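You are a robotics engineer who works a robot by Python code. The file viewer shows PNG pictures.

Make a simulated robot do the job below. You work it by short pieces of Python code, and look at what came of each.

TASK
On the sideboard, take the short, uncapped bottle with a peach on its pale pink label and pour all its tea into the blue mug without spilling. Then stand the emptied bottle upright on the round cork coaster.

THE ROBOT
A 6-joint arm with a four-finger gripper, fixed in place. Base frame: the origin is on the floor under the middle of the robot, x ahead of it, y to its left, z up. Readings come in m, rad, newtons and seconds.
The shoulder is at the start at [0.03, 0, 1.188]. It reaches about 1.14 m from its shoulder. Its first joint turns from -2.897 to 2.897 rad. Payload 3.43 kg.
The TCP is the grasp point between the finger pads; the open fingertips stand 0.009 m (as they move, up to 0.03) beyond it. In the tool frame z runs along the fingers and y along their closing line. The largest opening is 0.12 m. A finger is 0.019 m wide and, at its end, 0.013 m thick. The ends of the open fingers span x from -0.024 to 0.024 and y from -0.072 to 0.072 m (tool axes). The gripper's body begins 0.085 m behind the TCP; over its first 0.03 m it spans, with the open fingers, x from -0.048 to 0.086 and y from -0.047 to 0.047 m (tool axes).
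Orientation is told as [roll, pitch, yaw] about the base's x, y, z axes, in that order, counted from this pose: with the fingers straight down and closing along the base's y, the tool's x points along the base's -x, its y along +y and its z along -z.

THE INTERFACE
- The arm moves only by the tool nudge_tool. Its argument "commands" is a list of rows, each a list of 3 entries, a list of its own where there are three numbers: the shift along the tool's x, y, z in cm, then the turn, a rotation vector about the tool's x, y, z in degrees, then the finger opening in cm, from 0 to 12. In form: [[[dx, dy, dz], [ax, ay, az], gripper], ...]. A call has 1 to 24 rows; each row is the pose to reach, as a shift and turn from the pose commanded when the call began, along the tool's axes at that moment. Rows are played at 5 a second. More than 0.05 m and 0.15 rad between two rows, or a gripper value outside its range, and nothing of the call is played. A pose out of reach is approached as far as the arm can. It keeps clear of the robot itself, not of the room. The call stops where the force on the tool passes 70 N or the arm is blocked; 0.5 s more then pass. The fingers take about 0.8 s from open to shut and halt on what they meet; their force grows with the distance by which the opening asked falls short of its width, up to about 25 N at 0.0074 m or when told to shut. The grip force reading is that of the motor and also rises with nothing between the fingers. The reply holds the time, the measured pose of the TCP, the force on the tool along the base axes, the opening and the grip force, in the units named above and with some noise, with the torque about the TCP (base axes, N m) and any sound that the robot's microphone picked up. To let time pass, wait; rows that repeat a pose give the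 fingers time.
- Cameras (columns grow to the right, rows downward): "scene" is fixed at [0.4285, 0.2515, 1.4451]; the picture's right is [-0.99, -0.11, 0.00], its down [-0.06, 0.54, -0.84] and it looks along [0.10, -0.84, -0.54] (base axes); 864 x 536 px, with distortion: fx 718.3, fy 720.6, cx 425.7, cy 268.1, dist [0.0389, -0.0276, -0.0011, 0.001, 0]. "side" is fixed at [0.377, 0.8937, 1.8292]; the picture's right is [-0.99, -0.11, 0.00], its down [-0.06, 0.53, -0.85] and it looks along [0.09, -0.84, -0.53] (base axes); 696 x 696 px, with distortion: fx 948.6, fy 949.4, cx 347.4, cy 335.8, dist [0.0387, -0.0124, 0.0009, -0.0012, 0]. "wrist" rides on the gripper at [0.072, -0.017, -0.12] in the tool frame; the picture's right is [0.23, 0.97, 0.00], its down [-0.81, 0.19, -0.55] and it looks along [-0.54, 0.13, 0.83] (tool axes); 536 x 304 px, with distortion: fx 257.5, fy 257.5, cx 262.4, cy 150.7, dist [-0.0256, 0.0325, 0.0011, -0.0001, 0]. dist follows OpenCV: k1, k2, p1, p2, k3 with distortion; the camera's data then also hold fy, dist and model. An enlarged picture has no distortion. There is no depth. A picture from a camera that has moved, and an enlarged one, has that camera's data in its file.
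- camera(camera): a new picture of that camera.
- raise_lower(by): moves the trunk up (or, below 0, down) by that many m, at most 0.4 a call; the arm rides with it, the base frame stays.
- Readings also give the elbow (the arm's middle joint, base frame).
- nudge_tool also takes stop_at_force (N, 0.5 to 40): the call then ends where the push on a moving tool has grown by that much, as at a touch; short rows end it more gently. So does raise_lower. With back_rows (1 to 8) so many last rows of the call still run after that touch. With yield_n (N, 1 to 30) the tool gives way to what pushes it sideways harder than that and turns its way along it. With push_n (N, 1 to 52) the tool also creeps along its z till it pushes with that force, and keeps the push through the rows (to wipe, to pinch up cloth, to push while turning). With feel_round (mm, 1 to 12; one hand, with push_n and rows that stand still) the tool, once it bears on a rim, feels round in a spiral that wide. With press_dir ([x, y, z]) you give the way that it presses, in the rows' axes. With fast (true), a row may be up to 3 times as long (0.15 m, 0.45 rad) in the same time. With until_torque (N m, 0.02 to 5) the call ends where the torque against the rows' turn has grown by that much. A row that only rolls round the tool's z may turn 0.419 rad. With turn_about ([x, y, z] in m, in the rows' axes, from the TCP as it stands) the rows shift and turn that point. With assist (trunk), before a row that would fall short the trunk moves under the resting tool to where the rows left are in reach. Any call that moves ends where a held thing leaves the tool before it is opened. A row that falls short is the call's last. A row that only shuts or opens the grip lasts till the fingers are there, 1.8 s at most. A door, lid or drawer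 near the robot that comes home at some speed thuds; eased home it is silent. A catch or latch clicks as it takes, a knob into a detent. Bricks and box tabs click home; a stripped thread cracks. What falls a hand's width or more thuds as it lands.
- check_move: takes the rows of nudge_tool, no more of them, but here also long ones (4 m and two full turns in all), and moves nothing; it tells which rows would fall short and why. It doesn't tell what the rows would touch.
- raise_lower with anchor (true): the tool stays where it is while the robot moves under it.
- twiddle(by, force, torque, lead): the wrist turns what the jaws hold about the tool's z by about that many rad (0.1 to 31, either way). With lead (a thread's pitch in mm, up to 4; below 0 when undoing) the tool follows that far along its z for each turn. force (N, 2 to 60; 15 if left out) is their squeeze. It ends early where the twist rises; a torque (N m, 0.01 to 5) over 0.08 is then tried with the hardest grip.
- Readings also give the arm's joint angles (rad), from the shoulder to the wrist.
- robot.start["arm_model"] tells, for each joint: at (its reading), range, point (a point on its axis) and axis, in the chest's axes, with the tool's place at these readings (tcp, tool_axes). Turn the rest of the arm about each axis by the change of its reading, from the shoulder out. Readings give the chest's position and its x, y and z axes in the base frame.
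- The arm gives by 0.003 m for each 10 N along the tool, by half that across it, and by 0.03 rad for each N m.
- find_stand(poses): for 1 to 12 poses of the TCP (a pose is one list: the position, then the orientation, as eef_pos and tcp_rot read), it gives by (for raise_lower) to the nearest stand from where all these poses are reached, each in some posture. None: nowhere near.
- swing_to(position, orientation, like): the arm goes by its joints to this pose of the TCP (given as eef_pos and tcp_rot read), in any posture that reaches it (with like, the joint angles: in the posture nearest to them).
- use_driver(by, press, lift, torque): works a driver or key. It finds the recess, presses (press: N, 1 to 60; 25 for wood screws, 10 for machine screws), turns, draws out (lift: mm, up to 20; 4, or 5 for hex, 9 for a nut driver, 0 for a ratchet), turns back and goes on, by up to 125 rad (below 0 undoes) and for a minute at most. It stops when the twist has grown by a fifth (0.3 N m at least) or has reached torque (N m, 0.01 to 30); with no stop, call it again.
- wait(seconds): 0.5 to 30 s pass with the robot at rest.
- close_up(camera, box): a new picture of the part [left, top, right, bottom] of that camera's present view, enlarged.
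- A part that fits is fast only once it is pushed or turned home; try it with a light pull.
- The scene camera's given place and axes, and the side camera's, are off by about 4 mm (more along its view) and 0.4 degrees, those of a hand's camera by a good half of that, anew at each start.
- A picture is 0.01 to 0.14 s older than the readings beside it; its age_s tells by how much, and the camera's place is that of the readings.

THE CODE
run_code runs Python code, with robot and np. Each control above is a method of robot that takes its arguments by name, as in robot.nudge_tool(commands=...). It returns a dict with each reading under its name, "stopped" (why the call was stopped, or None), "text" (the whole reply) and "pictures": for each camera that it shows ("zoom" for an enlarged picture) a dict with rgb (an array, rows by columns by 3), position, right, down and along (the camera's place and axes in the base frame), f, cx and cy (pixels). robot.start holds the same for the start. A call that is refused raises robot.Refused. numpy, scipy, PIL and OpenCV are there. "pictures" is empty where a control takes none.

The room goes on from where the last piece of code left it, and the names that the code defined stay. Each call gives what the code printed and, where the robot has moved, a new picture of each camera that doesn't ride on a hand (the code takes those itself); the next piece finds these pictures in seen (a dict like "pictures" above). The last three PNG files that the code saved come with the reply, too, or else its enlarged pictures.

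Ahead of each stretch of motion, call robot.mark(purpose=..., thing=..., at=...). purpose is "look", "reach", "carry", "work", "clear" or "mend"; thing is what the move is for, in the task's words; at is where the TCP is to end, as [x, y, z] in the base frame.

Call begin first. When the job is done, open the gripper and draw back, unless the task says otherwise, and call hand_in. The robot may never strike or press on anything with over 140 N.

Request:
begin()

```text
The code runs in /workdir/runs/start0.
clock: 0.0
eef_pos: [0.2683, -0.4248, 1.2641]
tcp_rot: [0.0, 0.001, -0.001]
force: [0.6, -0.6, -0.5]
ft_torque: [0.0, 0.01, -0.01]
grip_width: 0.1197
grasp_force: 0.0
joint angles: [1.063, 0.033, 0.0, 1.824, 0.0, 1.571, -1.063]
elbow: [0.0365, -0.0124, 1.6051]
trunk travel left (down, up): [-0.175, 0.365]
chest position: [0.0017, -0.0019, 1.1877]
chest axes: [[1.0, 0.0002, -0.0012], [-0.0002, 1.0, 0.0009], [0.0012, -0.0009, 1.0]]
at 0 s; pictures: scene, side
```

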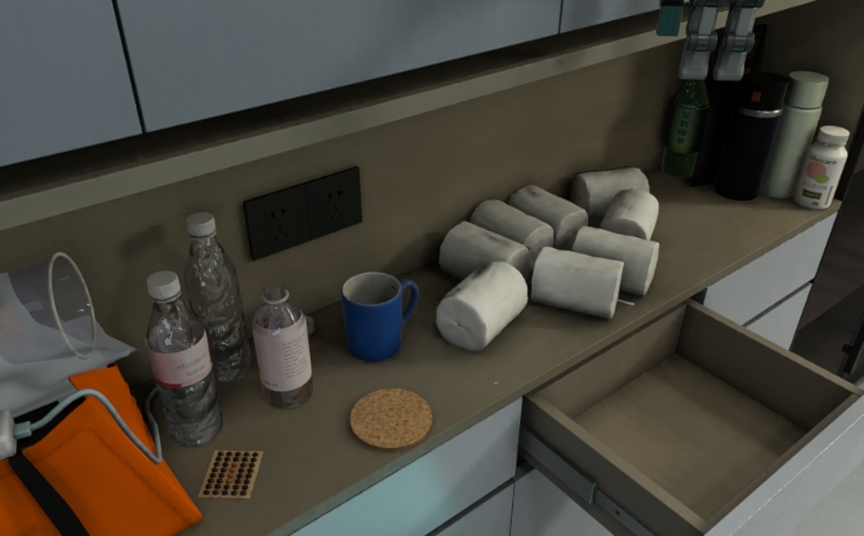

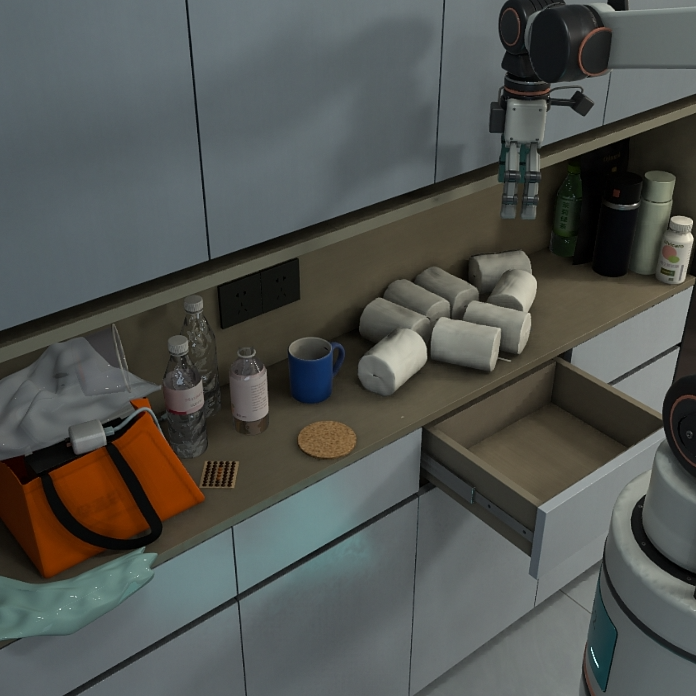

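```python
import json
from PIL import Image
s=robot.start
for k,v in s.items():
    if k!='pictures': print(k, v)
for k,p in s['pictures'].items():
    print(k,{a:(b if a!='rgb' else b.shape) for a,b in p.items()})
z1=robot.close_up(camera='scene',box=[220,250,460,470])
z2=robot.close_up(camera='side',box=[200,310,380,480])
z3=robot.close_up(camera='scene',box=[230,275,340,420])
for i,z in enumerate((z1,z2,z3)):
    p=z['pictures']['zoom']; print({a:(b if a!='rgb' else b.shape) for a,b in p.items()})
    Image.fromarray(p['rgb']).save(f'z{i}.png')
```

```text
stopped None
text clock: 0.0
eef_pos: [0.2683, -0.4248, 1.2641]
tcp_rot: [0.0, 0.001, -0.001]
force: [0.6, -0.6, -0.5]
ft_torque: [0.0, 0.01, -0.01]
grip_width: 0.1197
grasp_force: 0.0
joint angles: [1.063, 0.033, 0.0, 1.824, 0.0, 1.571, -1.063]
elbow: [0.0365, -0.0124, 1.6051]
trunk travel left (down, up): [-0.175, 0.365]
chest position: [0.0017, -0.0019, 1.1877]
chest axes: [[1.0, 0.0002, -0.0012], [-0.0002, 1.0, 0.0009], [0.0012, -0.0009, 1.0]]
clock 0.0
eef_pos [0.2683, -0.4248, 1.2641]
tcp_rot [0.0, 0.001, -0.001]
force [0.6, -0.6, -0.5]
ft_torque [0.0, 0.01, -0.01]
grip_width 0.1197
grasp_force 0.0
joint angles [1.063, 0.033, 0.0, 1.824, 0.0, 1.571, -1.063]
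elbow [0.0365, -0.0124, 1.6051]
trunk travel left (down, up) [-0.175, 0.365]
chest position [0.0017, -0.0019, 1.1877]
chest axes [[1.0, 0.0002, -0.0012], [-0.0002, 1.0, 0.0009], [0.0012, -0.0009, 1.0]]
arm_model {'at': [1.06221, 0.03386, 0.0, 1.82335, 0.0, 1.57062, -1.06221], 'range': [[-2.86234, 2.86234], [-0.90757, 1.46608], [0.0, 0.0], [0.48869, 2.9147], [-2.86234, 2.86234], [-2.00713, 2.00713], [-3.00197, 3.00197]], 'point': [[0.0288, 0.001, -0.1742], [0.0286, 0.0011, 0.0008], [0.0305, -0.0024, 0.1255], [0.0349, -0.0108, 0.4165], [0.2161, -0.3356, 0.3211], [0.2648, -0.423, 0.3213], [0.2648, -0.423, 0.2563]], 'axis': [[0.0012, -0.0009, -1.0], [0.0, 0.0, 0.0], [0.0, 0.0, 0.0], [0.0, 0.0, 0.0], [0.4869, -0.8735, 0.0014], [0.8734, 0.4869, 0.0006], [0.0013, -0.001, -1.0]], 'slides': [False, False, False, False, False, False, False], 'tcp': [0.2651, -0.4232, 0.0783], 'tool_axes': [[-1.0, 0.0, -0.0013], [0.0, 1.0, -0.001], [0.0013, -0.001, -1.0]]}
scene {'position': array([0.4285, 0.2515, 1.4451]), 'right': array([-0.9934, -0.1148,  0.    ]), 'down': array([-0.0619,  0.5359, -0.842 ]), 'along': array([ 0.0966, -0.8365, -0.5394]), 'f': 718.3, 'cx': 425.7, 'cy': 268.1, 'fy': 720.6, 'dist': array([ 0.0389, -0.0276, -0.0011,  0.001 ,  0.    ]), 'model': 'radial', 'age_s': 0.082, 'rgb': (536, 864, 3)}
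wrist {'position': array([ 0.1962, -0.4432,  1.3824]), 'right': array([-0.2299,  0.9732,  0.0011]), 'down': array([0.8114, 0.191 , 0.5524]), 'along': array([ 0.5374,  0.1279, -0.8336]), 'f': 257.5, 'cx': 262.4, 'cy': 150.7, 'fy': 257.5, 'dist': array([-0.0256,  0.0325,  0.0011, -0.0001,  0.    ]), 'model': 'radial', 'age_s': 0.033, 'rgb': (304, 536, 3)}
side {'position': array([0.377 , 0.8937, 1.8292]), 'right': array([-0.9943, -0.1063,  0.    ]), 'down': array([-0.0567,  0.5303, -0.8459]), 'along': array([ 0.0899, -0.8411, -0.5333]), 'f': 948.6, 'cx': 347.4, 'cy': 335.8, 'fy': 949.4, 'dist': array([ 0.0387, -0.0124,  0.0009, -0.0012,  0.    ]), 'model': 'radial', 'age_s': 0.068, 'rgb': (696, 696, 3)}
{'position': array([0.4285, 0.2515, 1.4451]), 'right': array([-0.9934, -0.1148,  0.    ]), 'down': array([-0.0619,  0.5359, -0.842 ]), 'along': array([ 0.0966, -0.8365, -0.5394]), 'f': 1764.2, 'cx': 641.7, 'cy': 44.2, 'age_s': 0.082, 'rgb': (538, 864, 3)}
{'position': array([0.377 , 0.8937, 1.8292]), 'right': array([-0.9943, -0.1063,  0.    ]), 'down': array([-0.0567,  0.5303, -0.8459]), 'along': array([ 0.0899, -0.8411, -0.5333]), 'f': 3672.4, 'cx': 569.6, 'cy': 119.3, 'age_s': 0.068, 'rgb': (696, 696, 3)}
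{'position': array([0.4285, 0.2515, 1.4451]), 'right': array([-0.9934, -0.1148,  0.    ]), 'down': array([-0.0619,  0.5359, -0.842 ]), 'along': array([ 0.0966, -0.8365, -0.5394]), 'f': 2674.9, 'cx': 955.0, 'cy': -25.7, 'age_s': 0.082, 'rgb': (538, 864, 3)}
at 0 s; pictures: z0.png, z1.png, z2.png
```

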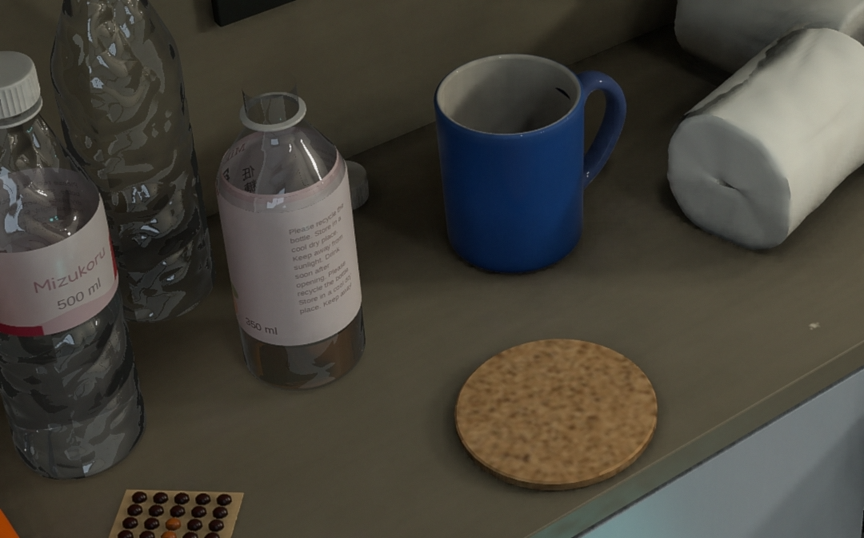

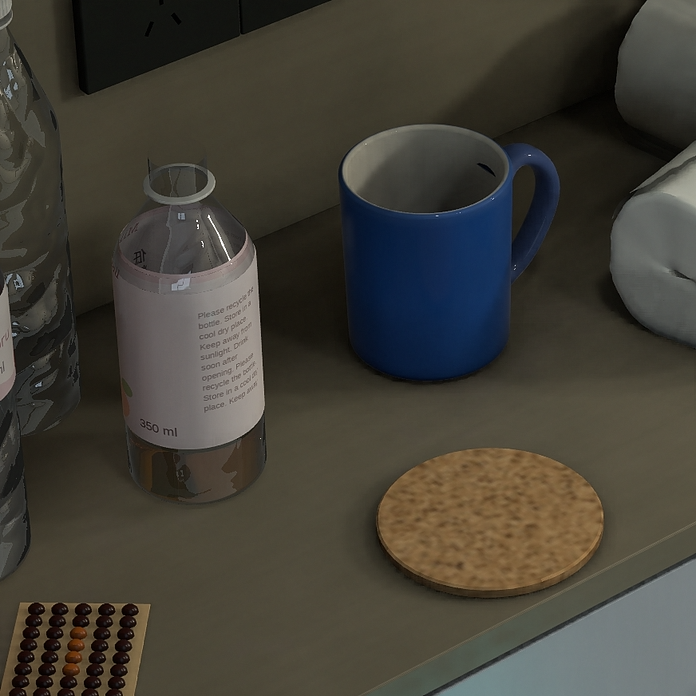

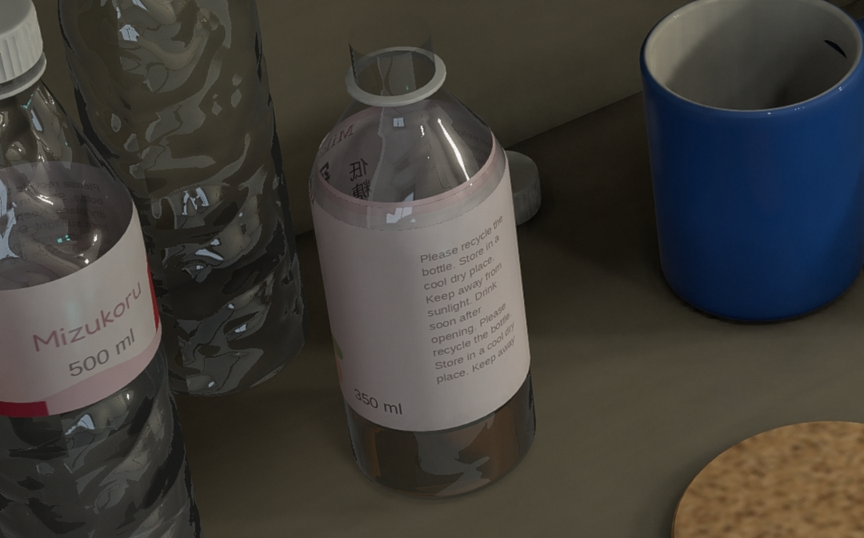

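```python
w=robot.camera(camera='wrist')['pictures']['wrist']
W0=w
Image.fromarray(w['rgb']).resize((1072,608),Image.LANCZOS).save('w0.png')
S0=s['pictures']['scene'];D0=s['pictures']['side']
Image.fromarray(S0['rgb']).resize((1728,1072),Image.LANCZOS).save('s0.png')
Image.fromarray(D0['rgb']).resize((1392,1392),Image.LANCZOS).save('d0.png')
```

```text
at 0 s; pictures: w0.png, s0.png, d0.png
```

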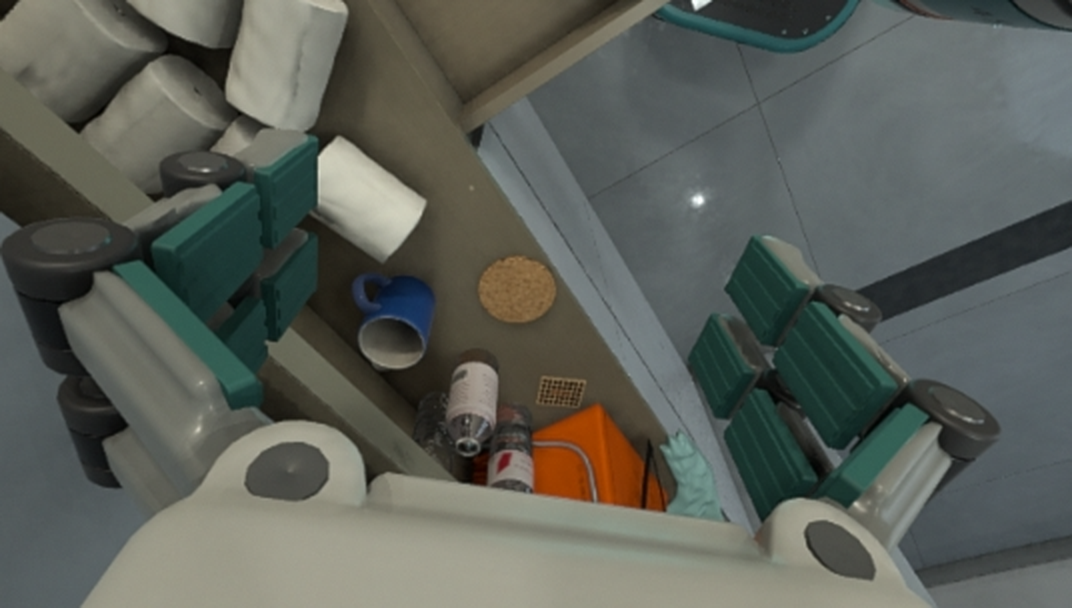

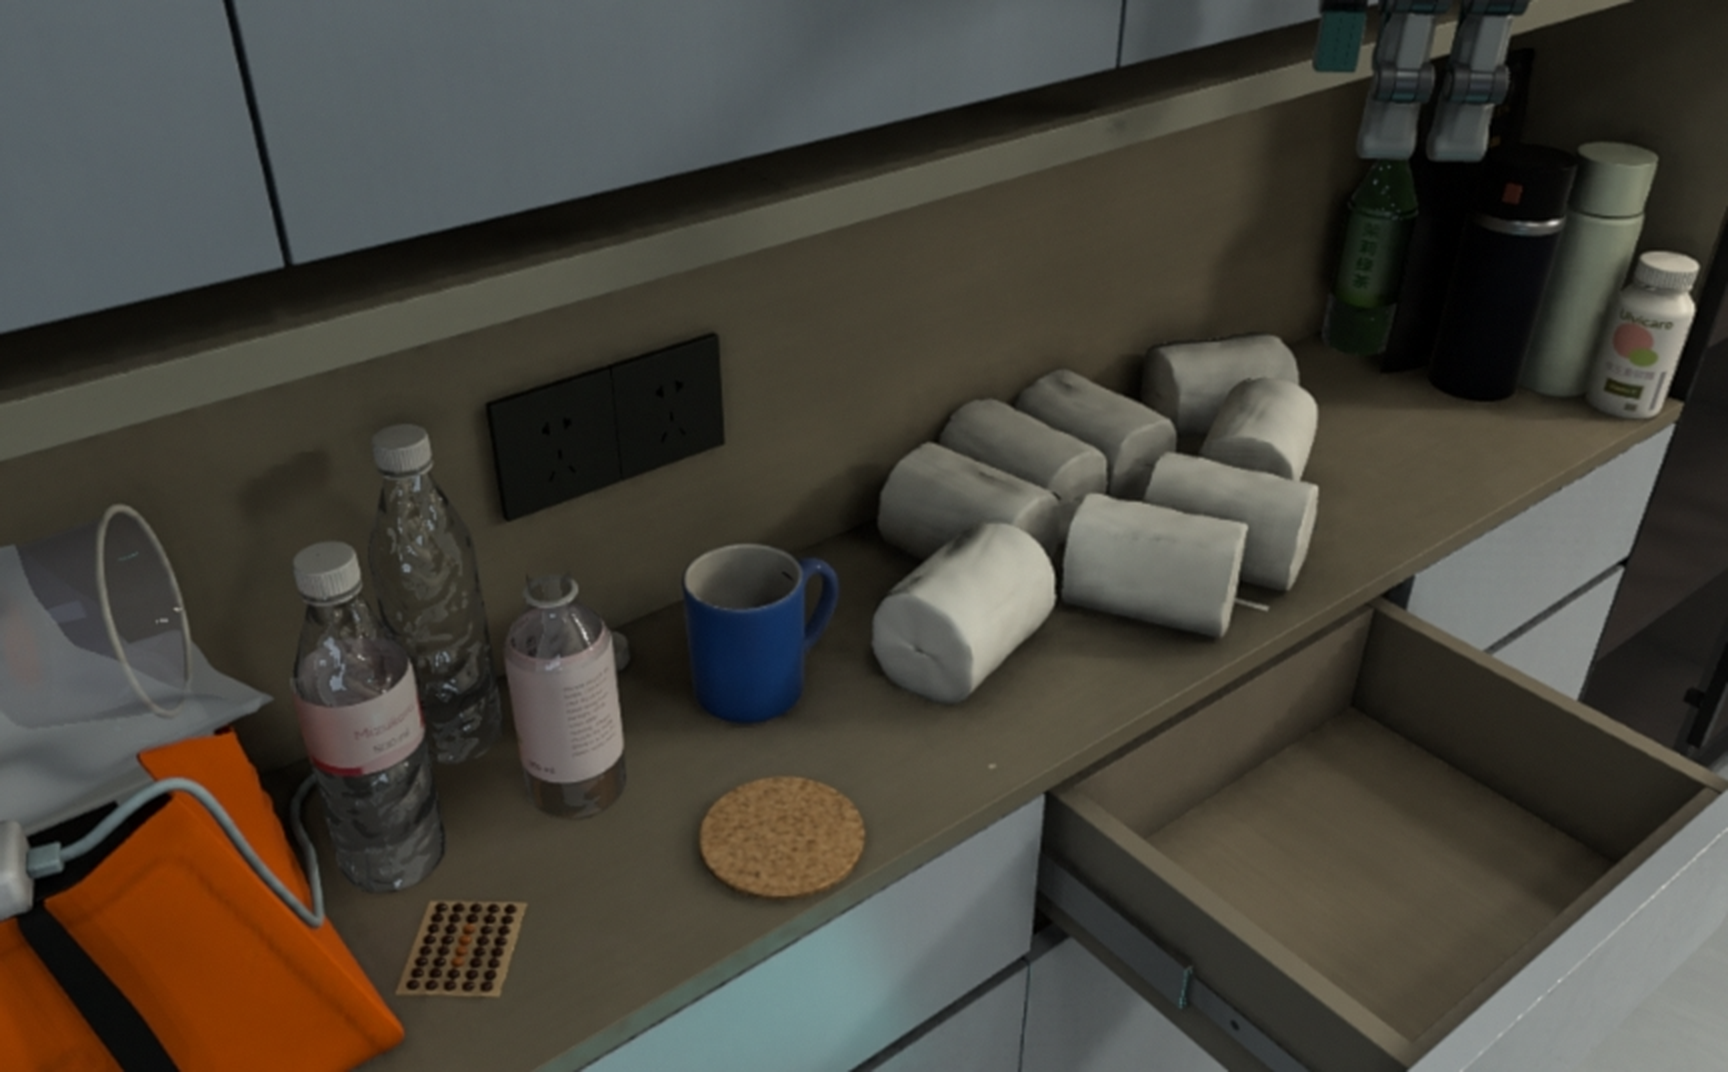

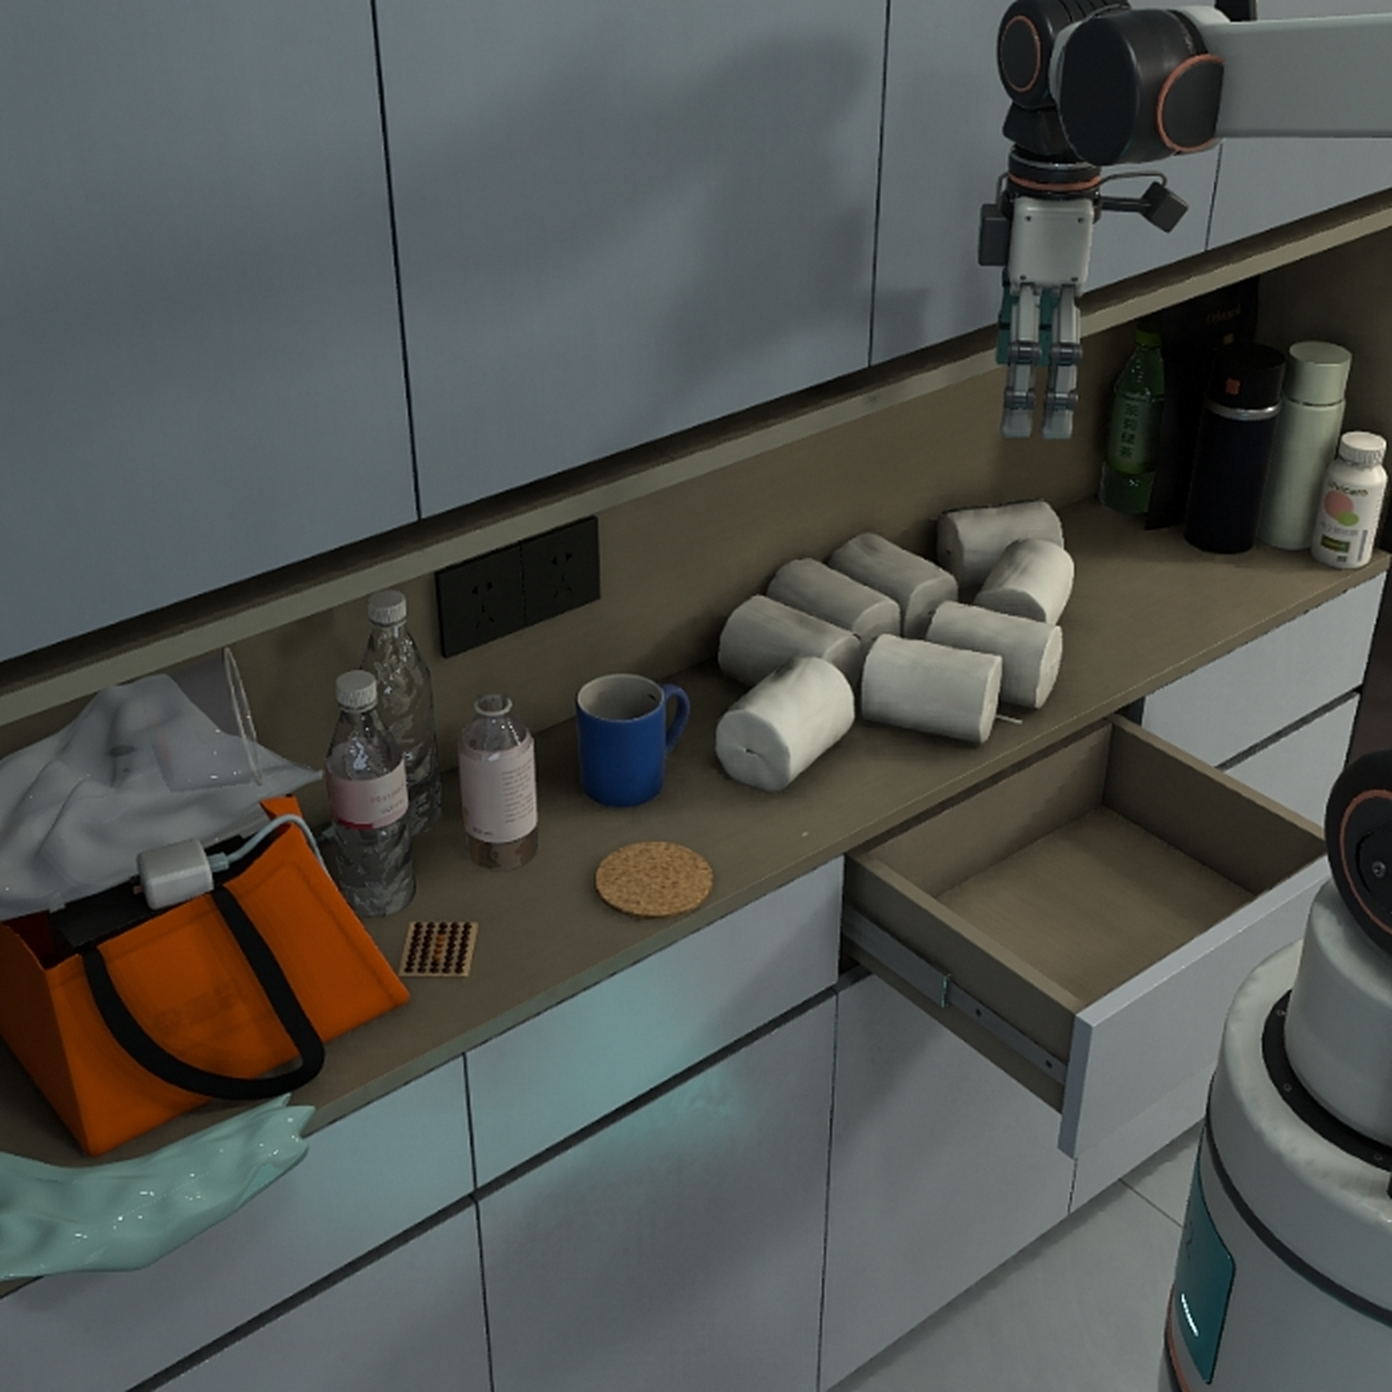

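```python
def zoom(cam,box,name=None):
    p=robot.close_up(camera=cam,box=box)['pictures']['zoom']
    if name: Image.fromarray(p['rgb']).save(name)
    return p
ZS=z1['pictures']['zoom'];ZD=z2['pictures']['zoom'];ZS2=z3['pictures']['zoom']
ZW=zoom('wrist',[165,80,315,250])
print({a:(b if a!='rgb' else b.shape) for a,b in ZW.items()})
Image.fromarray(ZW['rgb']).resize((ZW['rgb'].shape[1]*2,ZW['rgb'].shape[0]*2),Image.LANCZOS).save('zw.png')
ZW1=zoom('wrist',[170,130,260,190]); print({a:(b if a!='rgb' else b.shape) for a,b in ZW1.items()})
Image.fromarray(ZW1['rgb']).resize((ZW1['rgb'].shape[1]*2,ZW1['rgb'].shape[0]*2),Image.LANCZOS).save('zw1.png')
ZW2=zoom('wrist',[205,170,305,235]); print({a:(b if a!='rgb' else b.shape) for a,b in ZW2.items()})
Image.fromarray(ZW2['rgb']).resize((ZW2['rgb'].shape[1]*2,ZW2['rgb'].shape[0]*2),Image.LANCZOS).save('zw2.png')
```

```text
{'position': array([ 0.1962, -0.4432,  1.3824]), 'right': array([-0.2299,  0.9732,  0.0011]), 'down': array([0.8114, 0.191 , 0.5524]), 'along': array([ 0.5374,  0.1279, -0.8336]), 'f': 462.0, 'cx': 308.3, 'cy': 127.4, 'age_s': 0.033, 'rgb': (306, 536, 3)}
{'position': array([ 0.1962, -0.4432,  1.3824]), 'right': array([-0.2299,  0.9732,  0.0011]), 'down': array([0.8114, 0.191 , 0.5524]), 'along': array([ 0.5374,  0.1279, -0.8336]), 'f': 1310.4, 'cx': 509.9, 'cy': 105.8, 'age_s': 0.033, 'rgb': (306, 536, 3)}
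{'position': array([ 0.1962, -0.4432,  1.3824]), 'right': array([-0.2299,  0.9732,  0.0011]), 'down': array([0.8114, 0.191 , 0.5524]), 'along': array([ 0.5374,  0.1279, -0.8336]), 'f': 1209.9, 'cx': 302.8, 'cy': -90.7, 'age_s': 0.033, 'rgb': (306, 536, 3)}
at 0 s; pictures: zw.png, zw1.png, zw2.png
```

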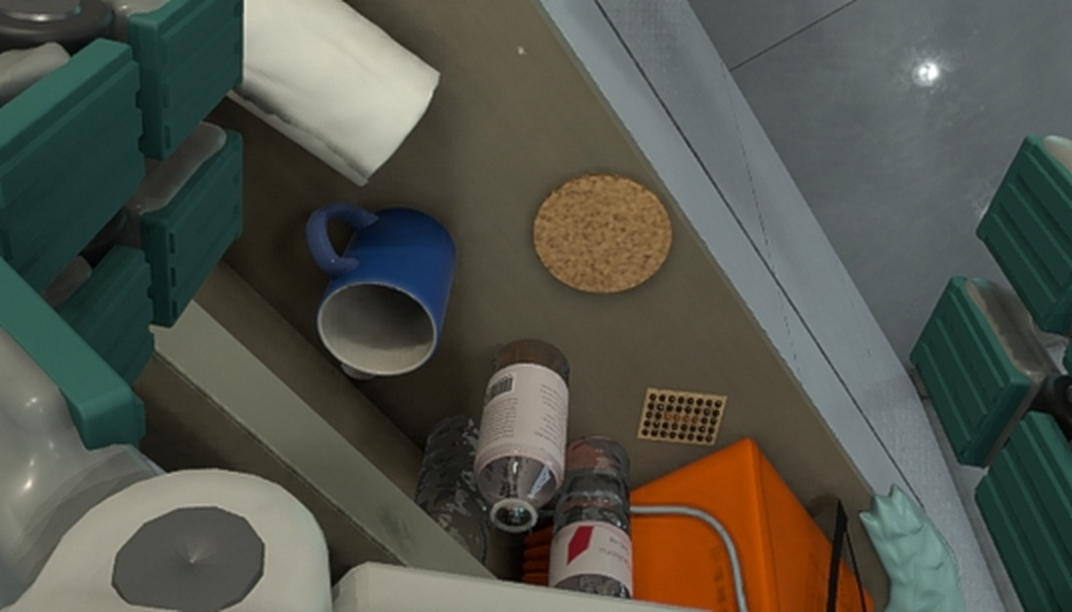

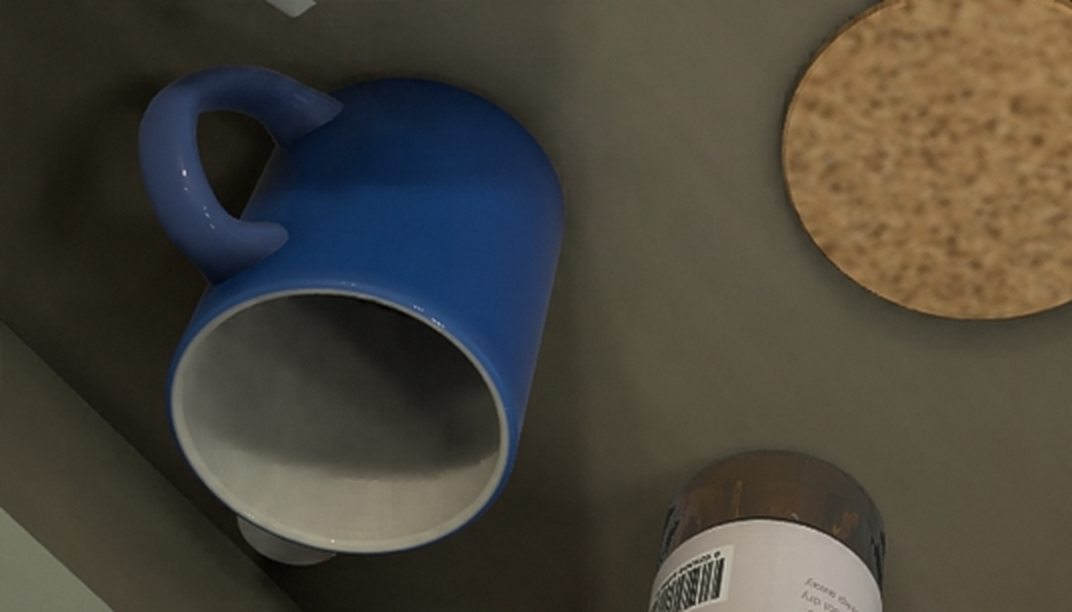

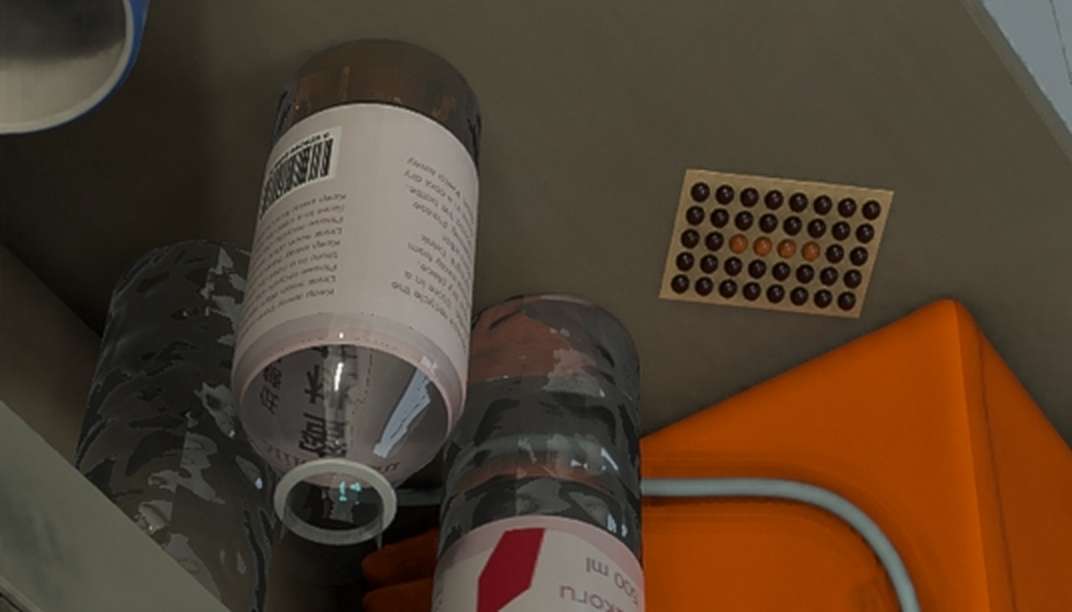

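```python
import cv2
from scipy.optimize import least_squares
from scipy.spatial.transform import Rotation as Rot
def Rm(p): 
    R=np.array([p['right'],p['down'],p['along']],float)
    U,_,V=np.linalg.svd(R); return U@V
def Kd(p):
    K=np.array([[p['f'],0,p['cx']],[0,p.get('fy',p['f']),p['cy']],[0,0,1.]])
    return K,np.array(p.get('dist',np.zeros(5)),float)
def norm(p,uv,sc=1):
    uv=(np.atleast_2d(np.array(uv,float))+0.5)/sc-0.5
    K,d=Kd(p); return cv2.undistortPoints(uv.reshape(-1,1,2),K,d).reshape(-1,2)
def pose(p,c=None):
    R=Rm(p);t=np.array(p['position'],float)
    if c is not None:
        R=Rot.from_rotvec(c[3:]).as_matrix()@R; t=t+c[:3]
    return R,t
def projn(p,X,c=None):
    R,t=pose(p,c); q=(np.atleast_2d(X)-t)@R.T; return q[:,:2]/q[:,2:]
def proj(p,X,c=None):
    n=projn(p,X,c);K,d=Kd(p)
    return cv2.projectPoints(np.c_[n,np.ones(len(n))],np.zeros(3),np.zeros(3),K,d)[0].reshape(-1,2)
def ray(p,uv,sc=1,c=None):
    R,t=pose(p,c); n=norm(p,uv,sc); d=np.c_[n,np.ones(len(n))]@R
    return t,d/np.linalg.norm(d,axis=1,keepdims=True)
def onz(p,uv,z,sc=1,c=None):
    t,d=ray(p,uv,sc,c); return t+d*((z-t[2])/d[:,2])[:,None]
def tri(obs):
    A=np.zeros((3,3));b=np.zeros(3);L=[]
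    for o in obs:
        t,d=ray(*o);d=d[0];M=np.eye(3)-np.outer(d,d);A+=M;b+=M@t;L.append((M,t))
    X=np.linalg.solve(A,b);return X,[round(float(np.linalg.norm(M@(X-t))),4) for M,t in L]
np.set_printoptions(precision=4,suppress=True,linewidth=160)
P={'speck':[(ZS,(813,326),1),(D0,(805,834),2),(ZW,(521,50),2)],
'b1':[(ZS,(127,489),1),(ZD,(19,602),1),(ZW2,(660,298),2)],
'b2':[(ZS,(244,492),1),(ZD,(151,603),1),(ZW2,(687,169),2)],
'b3':[(S0,(499,996),2),(D0,(469,977),2),(ZW2,(894,191),2)],
'b4':[(S0,(397,994),2),(D0,(400,976),2),(ZW2,(860,318),2)],
'coaster':[(ZS,(556.5,411),1),(ZD,(490.5,518),1),(ZW,(603,234),2)],
'mugrim':[(ZS,(508,95),1),(ZD,(425,170),1),(ZW1,(340,421),2)],
'ring':[(ZS2,(396,76),1),(ZD,(179.5,183),1),(ZW2,(336,502),2)],
}
for k,o in P.items(): print(k,*tri(o))
ZSm=zoom('scene',[325,262,435,372],'a.png')
ZDm=zoom('side',[270,322,360,412],'b.png')
ZDb=zoom('side',[200,335,300,445],'c.png')
```

```text
speck [ 0.4214 -0.4528  0.8173] [0.0042, 0.004, 0.0003]
b1 [ 0.7384 -0.2985  0.8175] [0.0061, 0.0051, 0.002]
b2 [ 0.6826 -0.3035  0.8176] [0.0055, 0.0046, 0.0018]
b3 [ 0.6773 -0.2382  0.8168] [0.0058, 0.0048, 0.0019]
b4 [ 0.732  -0.233   0.8173] [0.0059, 0.0048, 0.0019]
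coaster [ 0.5446 -0.3719  0.8203] [0.0043, 0.0039, 0.0016]
mugrim [ 0.5907 -0.5089  0.9123] [0.0049, 0.0047, 0.0007]
ring [ 0.68   -0.3994  0.9698] [0.0052, 0.0046, 0.0014]
at 0 s; pictures: a.png, b.png, c.png
```

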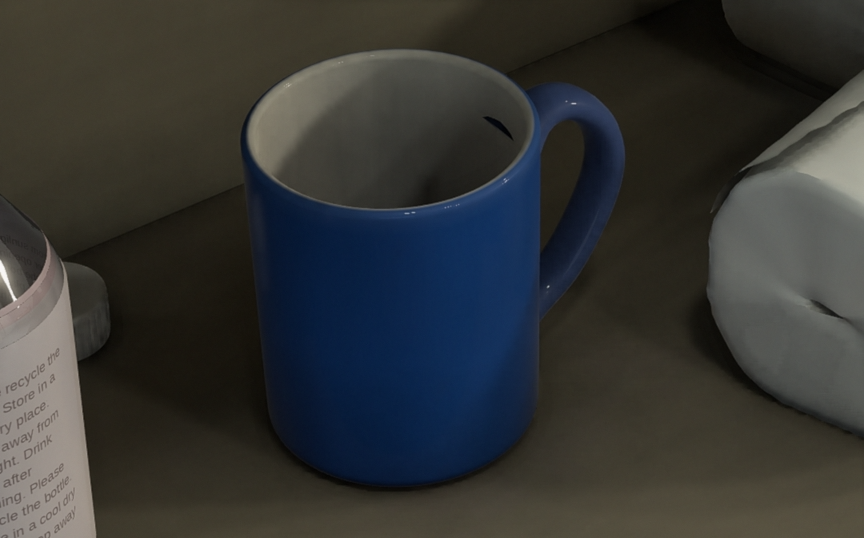

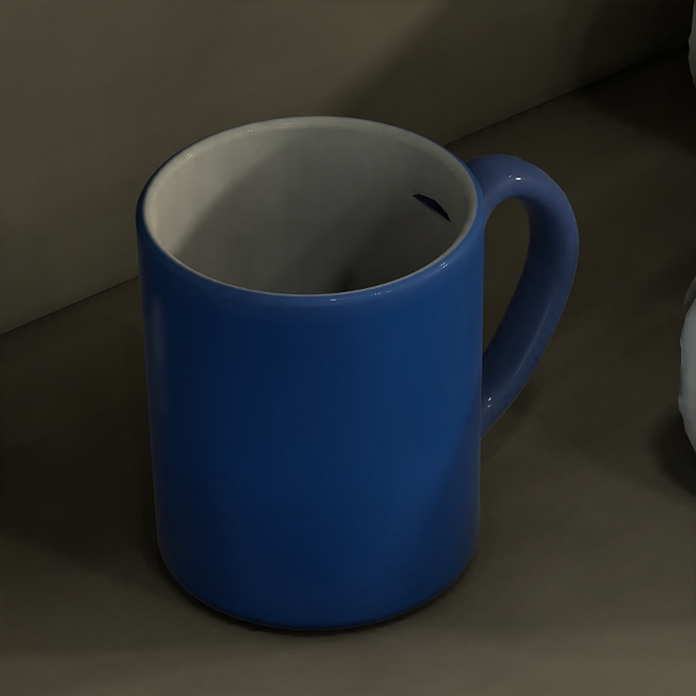

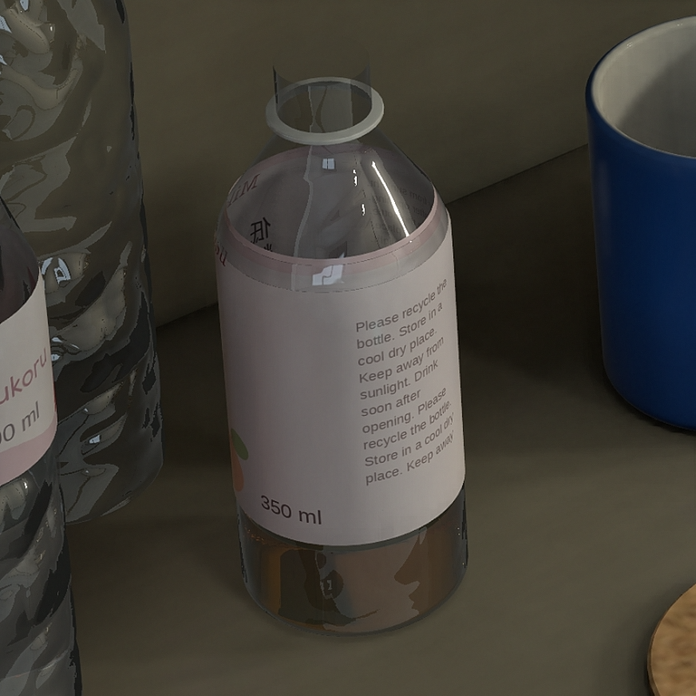

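```python
def camname(p):
    x=p['position']
    if abs(x[1]-0.2515)<1e-3: return 0
    if abs(x[1]-0.8937)<1e-3: return 1
    return 2
P2=dict(P)
P2.update({
'sockTL':[(S0,(487,403),2),(D0,(437,574),2)],
'sockTR':[(S0,(717,334),2),(D0,(597,516),2)],
'sockBR':[(S0,(724,443),2),(D0,(600,600),2)],
'sockBL':[(S0,(508,520),2),(D0,(446,658),2)],
'door1':[(S0,(288,265),2),(D0,(419,518),2)],
'door2':[(S0,(1118,67),2),(D0,(870,367),2)],
'stick':[(S0,(1268,608),2),(D0,(1021,722),2)],
'drw':[(S0,(1045,793),2),(D0,(845,853),2),(W0,(467,130),2)],
'drw2':[(S0,(1352,705),2),(D0,(1103,803),2)],
'wcap':[(S0,(1669,262),2),(D0,(1364,441),2)],
'cap1':[(S0,(326,558),2),(D0,(355,682),2)],
'cap2':[(S0,(401,437),2),(D0,(386,599),2)],
'mark':[(ZSm,(484,117),1),(ZDm,(413,194),1)],
})
keys=list(P2)
X0=np.array([tri(P2[k])[0] for k in keys])
sig=np.array([[.004]*3+[.007]*3,[.004]*3+[.007]*3,[.0025]*3+[.0045]*3])
def res(v):
    c=v[:18].reshape(3,6);X=v[18:].reshape(-1,3);r=[(c/sig).ravel()]
    for k,x in zip(keys,X):
        for p,uv,sc in P2[k]:
            e=(projn(p,x,c[camname(p)])-norm(p,uv,sc))[0]
            sg=max(1.5/(p['f']*sc),0.0005)*(3 if k in('coaster','mugrim','drw') else 1)
            r.append(e/sg)
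    flat=[X[keys.index(k),2] for k in('speck','b1','b2','b3','b4')]
    r.append((np.array(flat)-np.mean(flat))/0.001)
    return np.concatenate(r)
o=least_squares(res,np.r_[np.zeros(18),X0.ravel()],loss='soft_l1')
CC=o.x[:18].reshape(3,6);print(CC,o.cost)
XX=dict(zip(keys,o.x[18:].reshape(-1,3)))
cov=np.linalg.inv(o.jac.T@o.jac);sd=np.sqrt(np.diag(cov))[18:].reshape(-1,3)
for k,sdd in zip(keys,sd): print(k,XX[k],sdd)
def C(p): return CC[camname(p)]
zc=np.mean([XX[k][2] for k in('speck','b1','b2','b3','b4')]);print('zc',zc)
# front edge & back edge
fe=onz(D0,[(350,1110),(845,850),(1380,562)],zc,2,C(D0));print('front',fe)
fe2=onz(S0,[(540,1068),(1045,786),(1670,412)],zc,2,C(S0));print('front',fe2)
be=onz(ZDm,[(0,335),(138,277),(450,143),(690,48)],zc,1,C(ZDm));print('back',be)
be2=onz(ZSm,[(70,257),(243,184),(515,69),(670,3)],zc,1,C(ZSm));print('back',be2)
```

```text
[[-0.0012  0.002   0.0005  0.005   0.0056  0.0056]
 [ 0.0008 -0.0006 -0.0008 -0.0014 -0.0013 -0.0001]
 [ 0.0001 -0.0005  0.0001  0.0001  0.0021 -0.0014]] 5.993010674190332
speck [ 0.4224 -0.4538  0.8145] [0.0033 0.0038 0.0048]
b1 [ 0.7401 -0.2986  0.8147] [0.0041 0.0039 0.0048]
b2 [ 0.6842 -0.3037  0.8148] [0.0039 0.0037 0.0047]
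b3 [ 0.6786 -0.2381  0.8146] [0.0038 0.0037 0.0047]
b4 [ 0.7338 -0.2329  0.8148] [0.004  0.0038 0.0048]
coaster [ 0.5459 -0.3724  0.8177] [0.0039 0.0046 0.0056]
mugrim [ 0.593  -0.5106  0.9092] [0.004  0.004  0.0049]
ring [ 0.6821 -0.4003  0.9672] [0.0037 0.0036 0.004 ]
sockTL [ 0.7502 -0.5109  1.0268] [0.0056 0.0117 0.0074]
sockTR [ 0.6303 -0.638   1.0228] [0.0064 0.0248 0.0128]
sockBR [ 0.6274 -0.6271  0.9424] [0.0074 0.0313 0.0184]
sockBL [ 0.7491 -0.5132  0.9397] [0.0059 0.0127 0.009 ]
door1 [ 0.6703 -0.1755  1.2583] [0.0039 0.0063 0.0038]
door2 [ 0.387  -0.4517  1.2597] [0.0032 0.0107 0.0044]
stick [ 0.2256 -0.651   0.8172] [0.0048 0.0187 0.0131]
drw [ 0.3847 -0.4725  0.7793] [0.0044 0.0079 0.0086]
drw2 [ 0.1265 -0.7258  0.674 ] [0.0056 0.0185 0.0144]
wcap [-0.1397 -1.031   0.9528] [0.0077 0.0198 0.0097]
cap1 [ 0.777  -0.3361  1.0248] [0.0049 0.0071 0.0057]
cap2 [ 0.7785 -0.4468  1.0362] [0.0053 0.0092 0.0063]
mark [ 0.5723 -0.5398  0.8954] [0.0052 0.0215 0.0152]
zc 0.8147006137461543
front [[ 0.7348 -0.0853  0.8147]
 [ 0.3861 -0.4345  0.8147]
 [-0.1798 -1.0178  0.8147]]
front [[ 0.6432 -0.1972  0.8147]
 [ 0.3879 -0.4397  0.8147]
 [-0.1766 -1.0161  0.8147]]
back [[ 0.6827 -0.5895  0.8147]
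 [ 0.6529 -0.6188  0.8147]
 [ 0.5829 -0.6891  0.8147]
 [ 0.5259 -0.7421  0.8147]]
back [[ 0.7043 -0.5672  0.8147]
 [ 0.6612 -0.6106  0.8147]
 [ 0.588  -0.6844  0.8147]
 [ 0.543  -0.7302  0.8147]]
at 0 s; pictures: none, as the robot has not moved
```

```python
nv=np.array([1,-1,0])/2**.5; uv_=np.array([1,1,0])/2**.5
def nu(X): X=np.atleast_2d(X); return np.c_[X@nv,X@uv_,X[:,2]]
def onn(p,uv,n,sc=1):
    t,d=ray(p,uv,sc,C(p)); return t+d*((n-t@nv)/(d@nv))[:,None]
for n in (0.58,0.595,0.61):
    print(n,'scene top/bot',nu(onn(S0,[(0,405),(800,197),(0,460),(800,240)],n,2))[:,2],'side',nu(onn(D0,[(0,698),(800,422),(0,727),(800,447)],n,2))[:,2],'wrist',nu(onn(ZW,[(195,302),(490,573),(153,345),(420,562)],n,2))[:,2])
ZG=zoom('side',[470,0,630,230],'a.png')
ZR=zoom('side',[340,300,460,410],'b.png')
ZR2=zoom('wrist',[130,50,230,140]);Image.fromarray(ZR2['rgb']).resize((1072,612),Image.LANCZOS).save('c.png')
```

```text
0.58 scene top/bot [1.2436 1.2437 1.2266 1.2256] side [1.2458 1.2424 1.2278 1.222 ] wrist [1.2362 1.2359 1.2519 1.2486]
0.595 scene top/bot [1.237  1.2371 1.2195 1.2184] side [1.2366 1.2331 1.2182 1.2124] wrist [1.219  1.2187 1.2365 1.2328]
0.61 scene top/bot [1.2304 1.2304 1.2123 1.2112] side [1.2273 1.2238 1.2087 1.2027] wrist [1.2018 1.2014 1.2211 1.217 ]
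at 0 s; pictures: a.png, b.png, c.png
```

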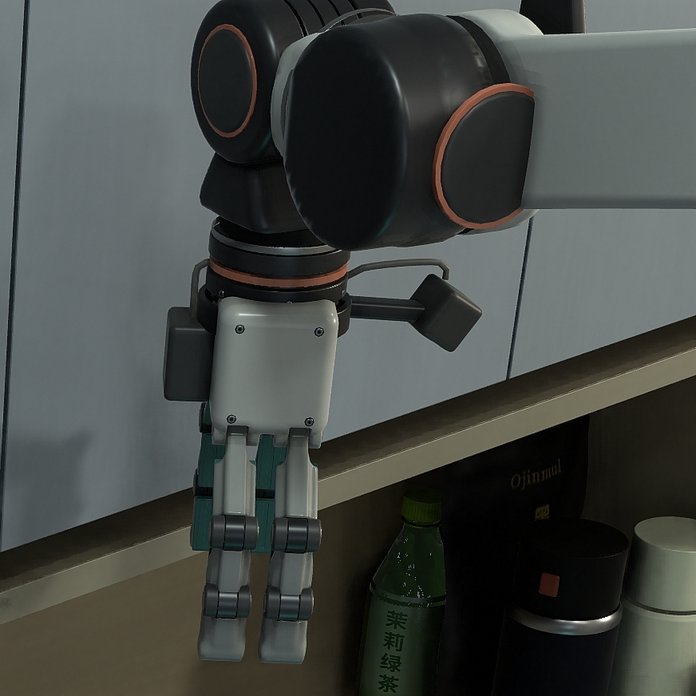

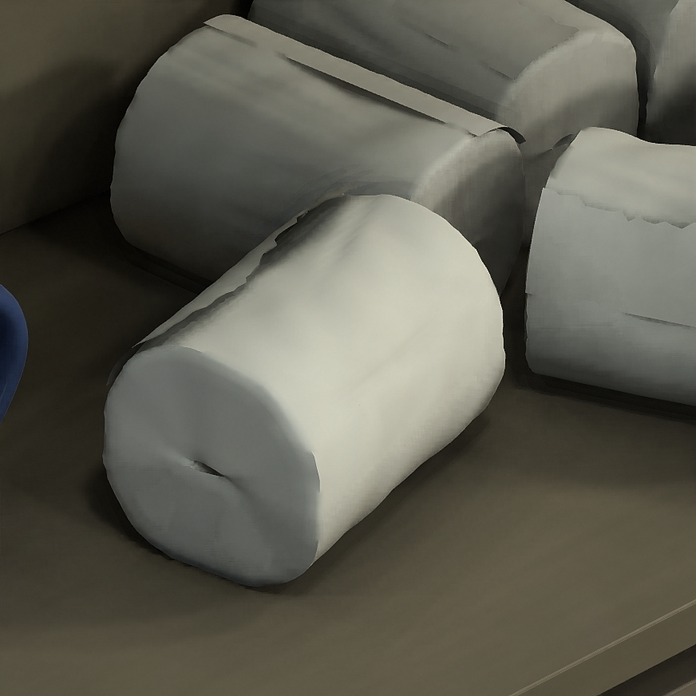

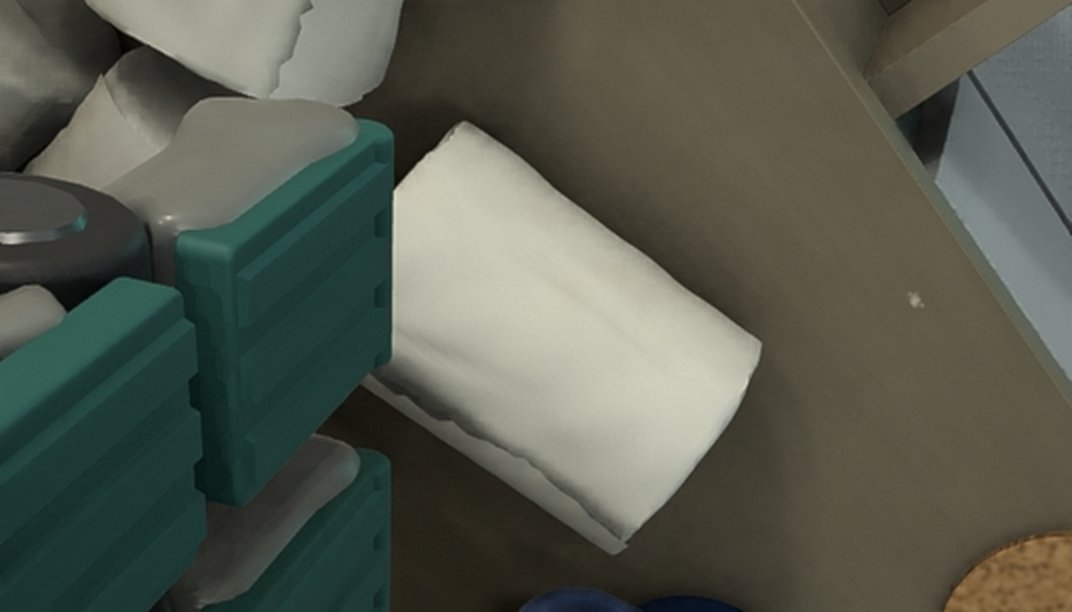

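```python
th=np.linspace(0,2*np.pi,180)
def circ(c,r): return np.c_[c[0]+r*np.cos(th),c[1]+r*np.sin(th),np.full_like(th,c[2])]
def fitc(obs,x0,fix=None):
    def f(v):
        r=[]
        for p,uv,sc in obs:
            Q=onz(p,uv,v[2],sc,C(p)); r+=list(np.hypot(Q[:,0]-v[0],Q[:,1]-v[1])-v[3])
        return np.array(r)
    o=least_squares(f,x0);return o.x,np.abs(o.fun).max()
print('mug top',fitc([(ZDm,[(143,208),(310,117),(478,200),(310,295),(200,277),(420,270),(200,139),(420,138)],1),(ZSm,[(247,133),(390,50),(535,122),(390,210)],1),(ZW1,[(172,400),(320,289),(510,440),(360,553)],2)],[.59,-.51,.91,.04]))
print('ring',fitc([(ZDb,[(266,110),(384,107),(325,77),(325,141)],1),(ZS2,[(346,82),(446,71),(396,46),(396,104)],1),(ZW2,[(273,500),(398,505),(335,459),(335,545)],2)],[.68,-.4,.97,.02]))
print('coaster',fitc([(ZD,[(377,518),(604,518),(490,447),(490,590)],1),(ZS,[(456,412),(658,410),(556,339),(556,485)],1),(ZW,[(534,234),(672,232),(603,175),(603,293)],2)],[.545,-.37,.82,.05]))
def over(p,curves,name,sc=1):
    im=cv2.resize(p['rgb'],None,fx=sc,fy=sc,interpolation=cv2.INTER_CUBIC).copy()
    for cu in curves:
        q=(proj(p,cu,C(p))+.5)*sc-.5
        for a in q[::2]:
            if np.all(np.abs(a)<5000): cv2.circle(im,(int(round(a[0])),int(round(a[1]))),1,(0,255,0),-1)
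    Image.fromarray(im).save(name)
B=np.array([.6821,-.4003])
prof=[(0.006,.031),(0.034,.0315),(0.117,.0315),(0.1525,.0168),(0.165,.0135)]
cur=[circ([*B,zc+h],r) for h,r in prof]
over(ZDb,cur,'a.png',2);over(ZS2,cur,'b.png',2);over(ZW2,cur,'c.png',2)
print('roll',nu(onz(ZR,[(205,468)],zc+.036,1,C(ZR))),onz(ZR,[(205,468),(104,440),(320,490),(505,340)],zc+.036,1,C(ZR)),onz(ZR2,[(762,345),(620,553),(462,122)],zc+.045,2,C(ZR2)))
# hand outline
def ony(p,uv,y,sc=1):
    t,d=ray(p,uv,sc,C(p)); return t+d*((y-t[1])/d[:,1])[:,None]
T0=np.array(s['eef_pos'])
print(ony(ZG,[(482,313),(452,352),(432,275),(448,265)],T0[1]-.017)-T0)
print(ony(ZG,[(164,400),(167,310),(209,250),(348,260),(200,195),(191,80)],T0[1])-T0)
print(ony(ZG,[(198,660),(305,663)],T0[1]+.066)-T0)
```

```text
mug top (array([ 0.5925, -0.5097,  0.9108,  0.0381]), np.float64(0.0008081944839020208))
ring (array([ 0.6822, -0.4006,  0.9675,  0.0156]), np.float64(0.0006477992829806538))
coaster (array([ 0.5459, -0.3721,  0.8195,  0.0501]), np.float64(0.0007052725480633237))
roll [[ 0.707  -0.0338  0.8507]] [[ 0.476  -0.5238  0.8507]
 [ 0.5089 -0.5359  0.8507]
 [ 0.4395 -0.5156  0.8507]
 [ 0.3852 -0.607   0.8507]] [[ 0.4311 -0.4981  0.8597]
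 [ 0.5179 -0.5361  0.8597]
 [ 0.3812 -0.5936  0.8597]]
[[-0.0985 -0.017   0.1289]
 [-0.0873 -0.017   0.1099]
 [-0.0735 -0.017   0.146 ]
 [-0.0801 -0.017   0.1509]]
[[ 0.0448  0.      0.0875]
 [ 0.0468  0.      0.1308]
 [ 0.0301  0.      0.1594]
 [-0.0328  0.      0.1569]
 [ 0.0363  0.      0.1844]
 [ 0.0446  0.      0.2352]]
[[ 0.0222  0.066  -0.0146]
 [-0.0273  0.066  -0.0137]]
at 0 s; pictures: a.png, b.png, c.png
```

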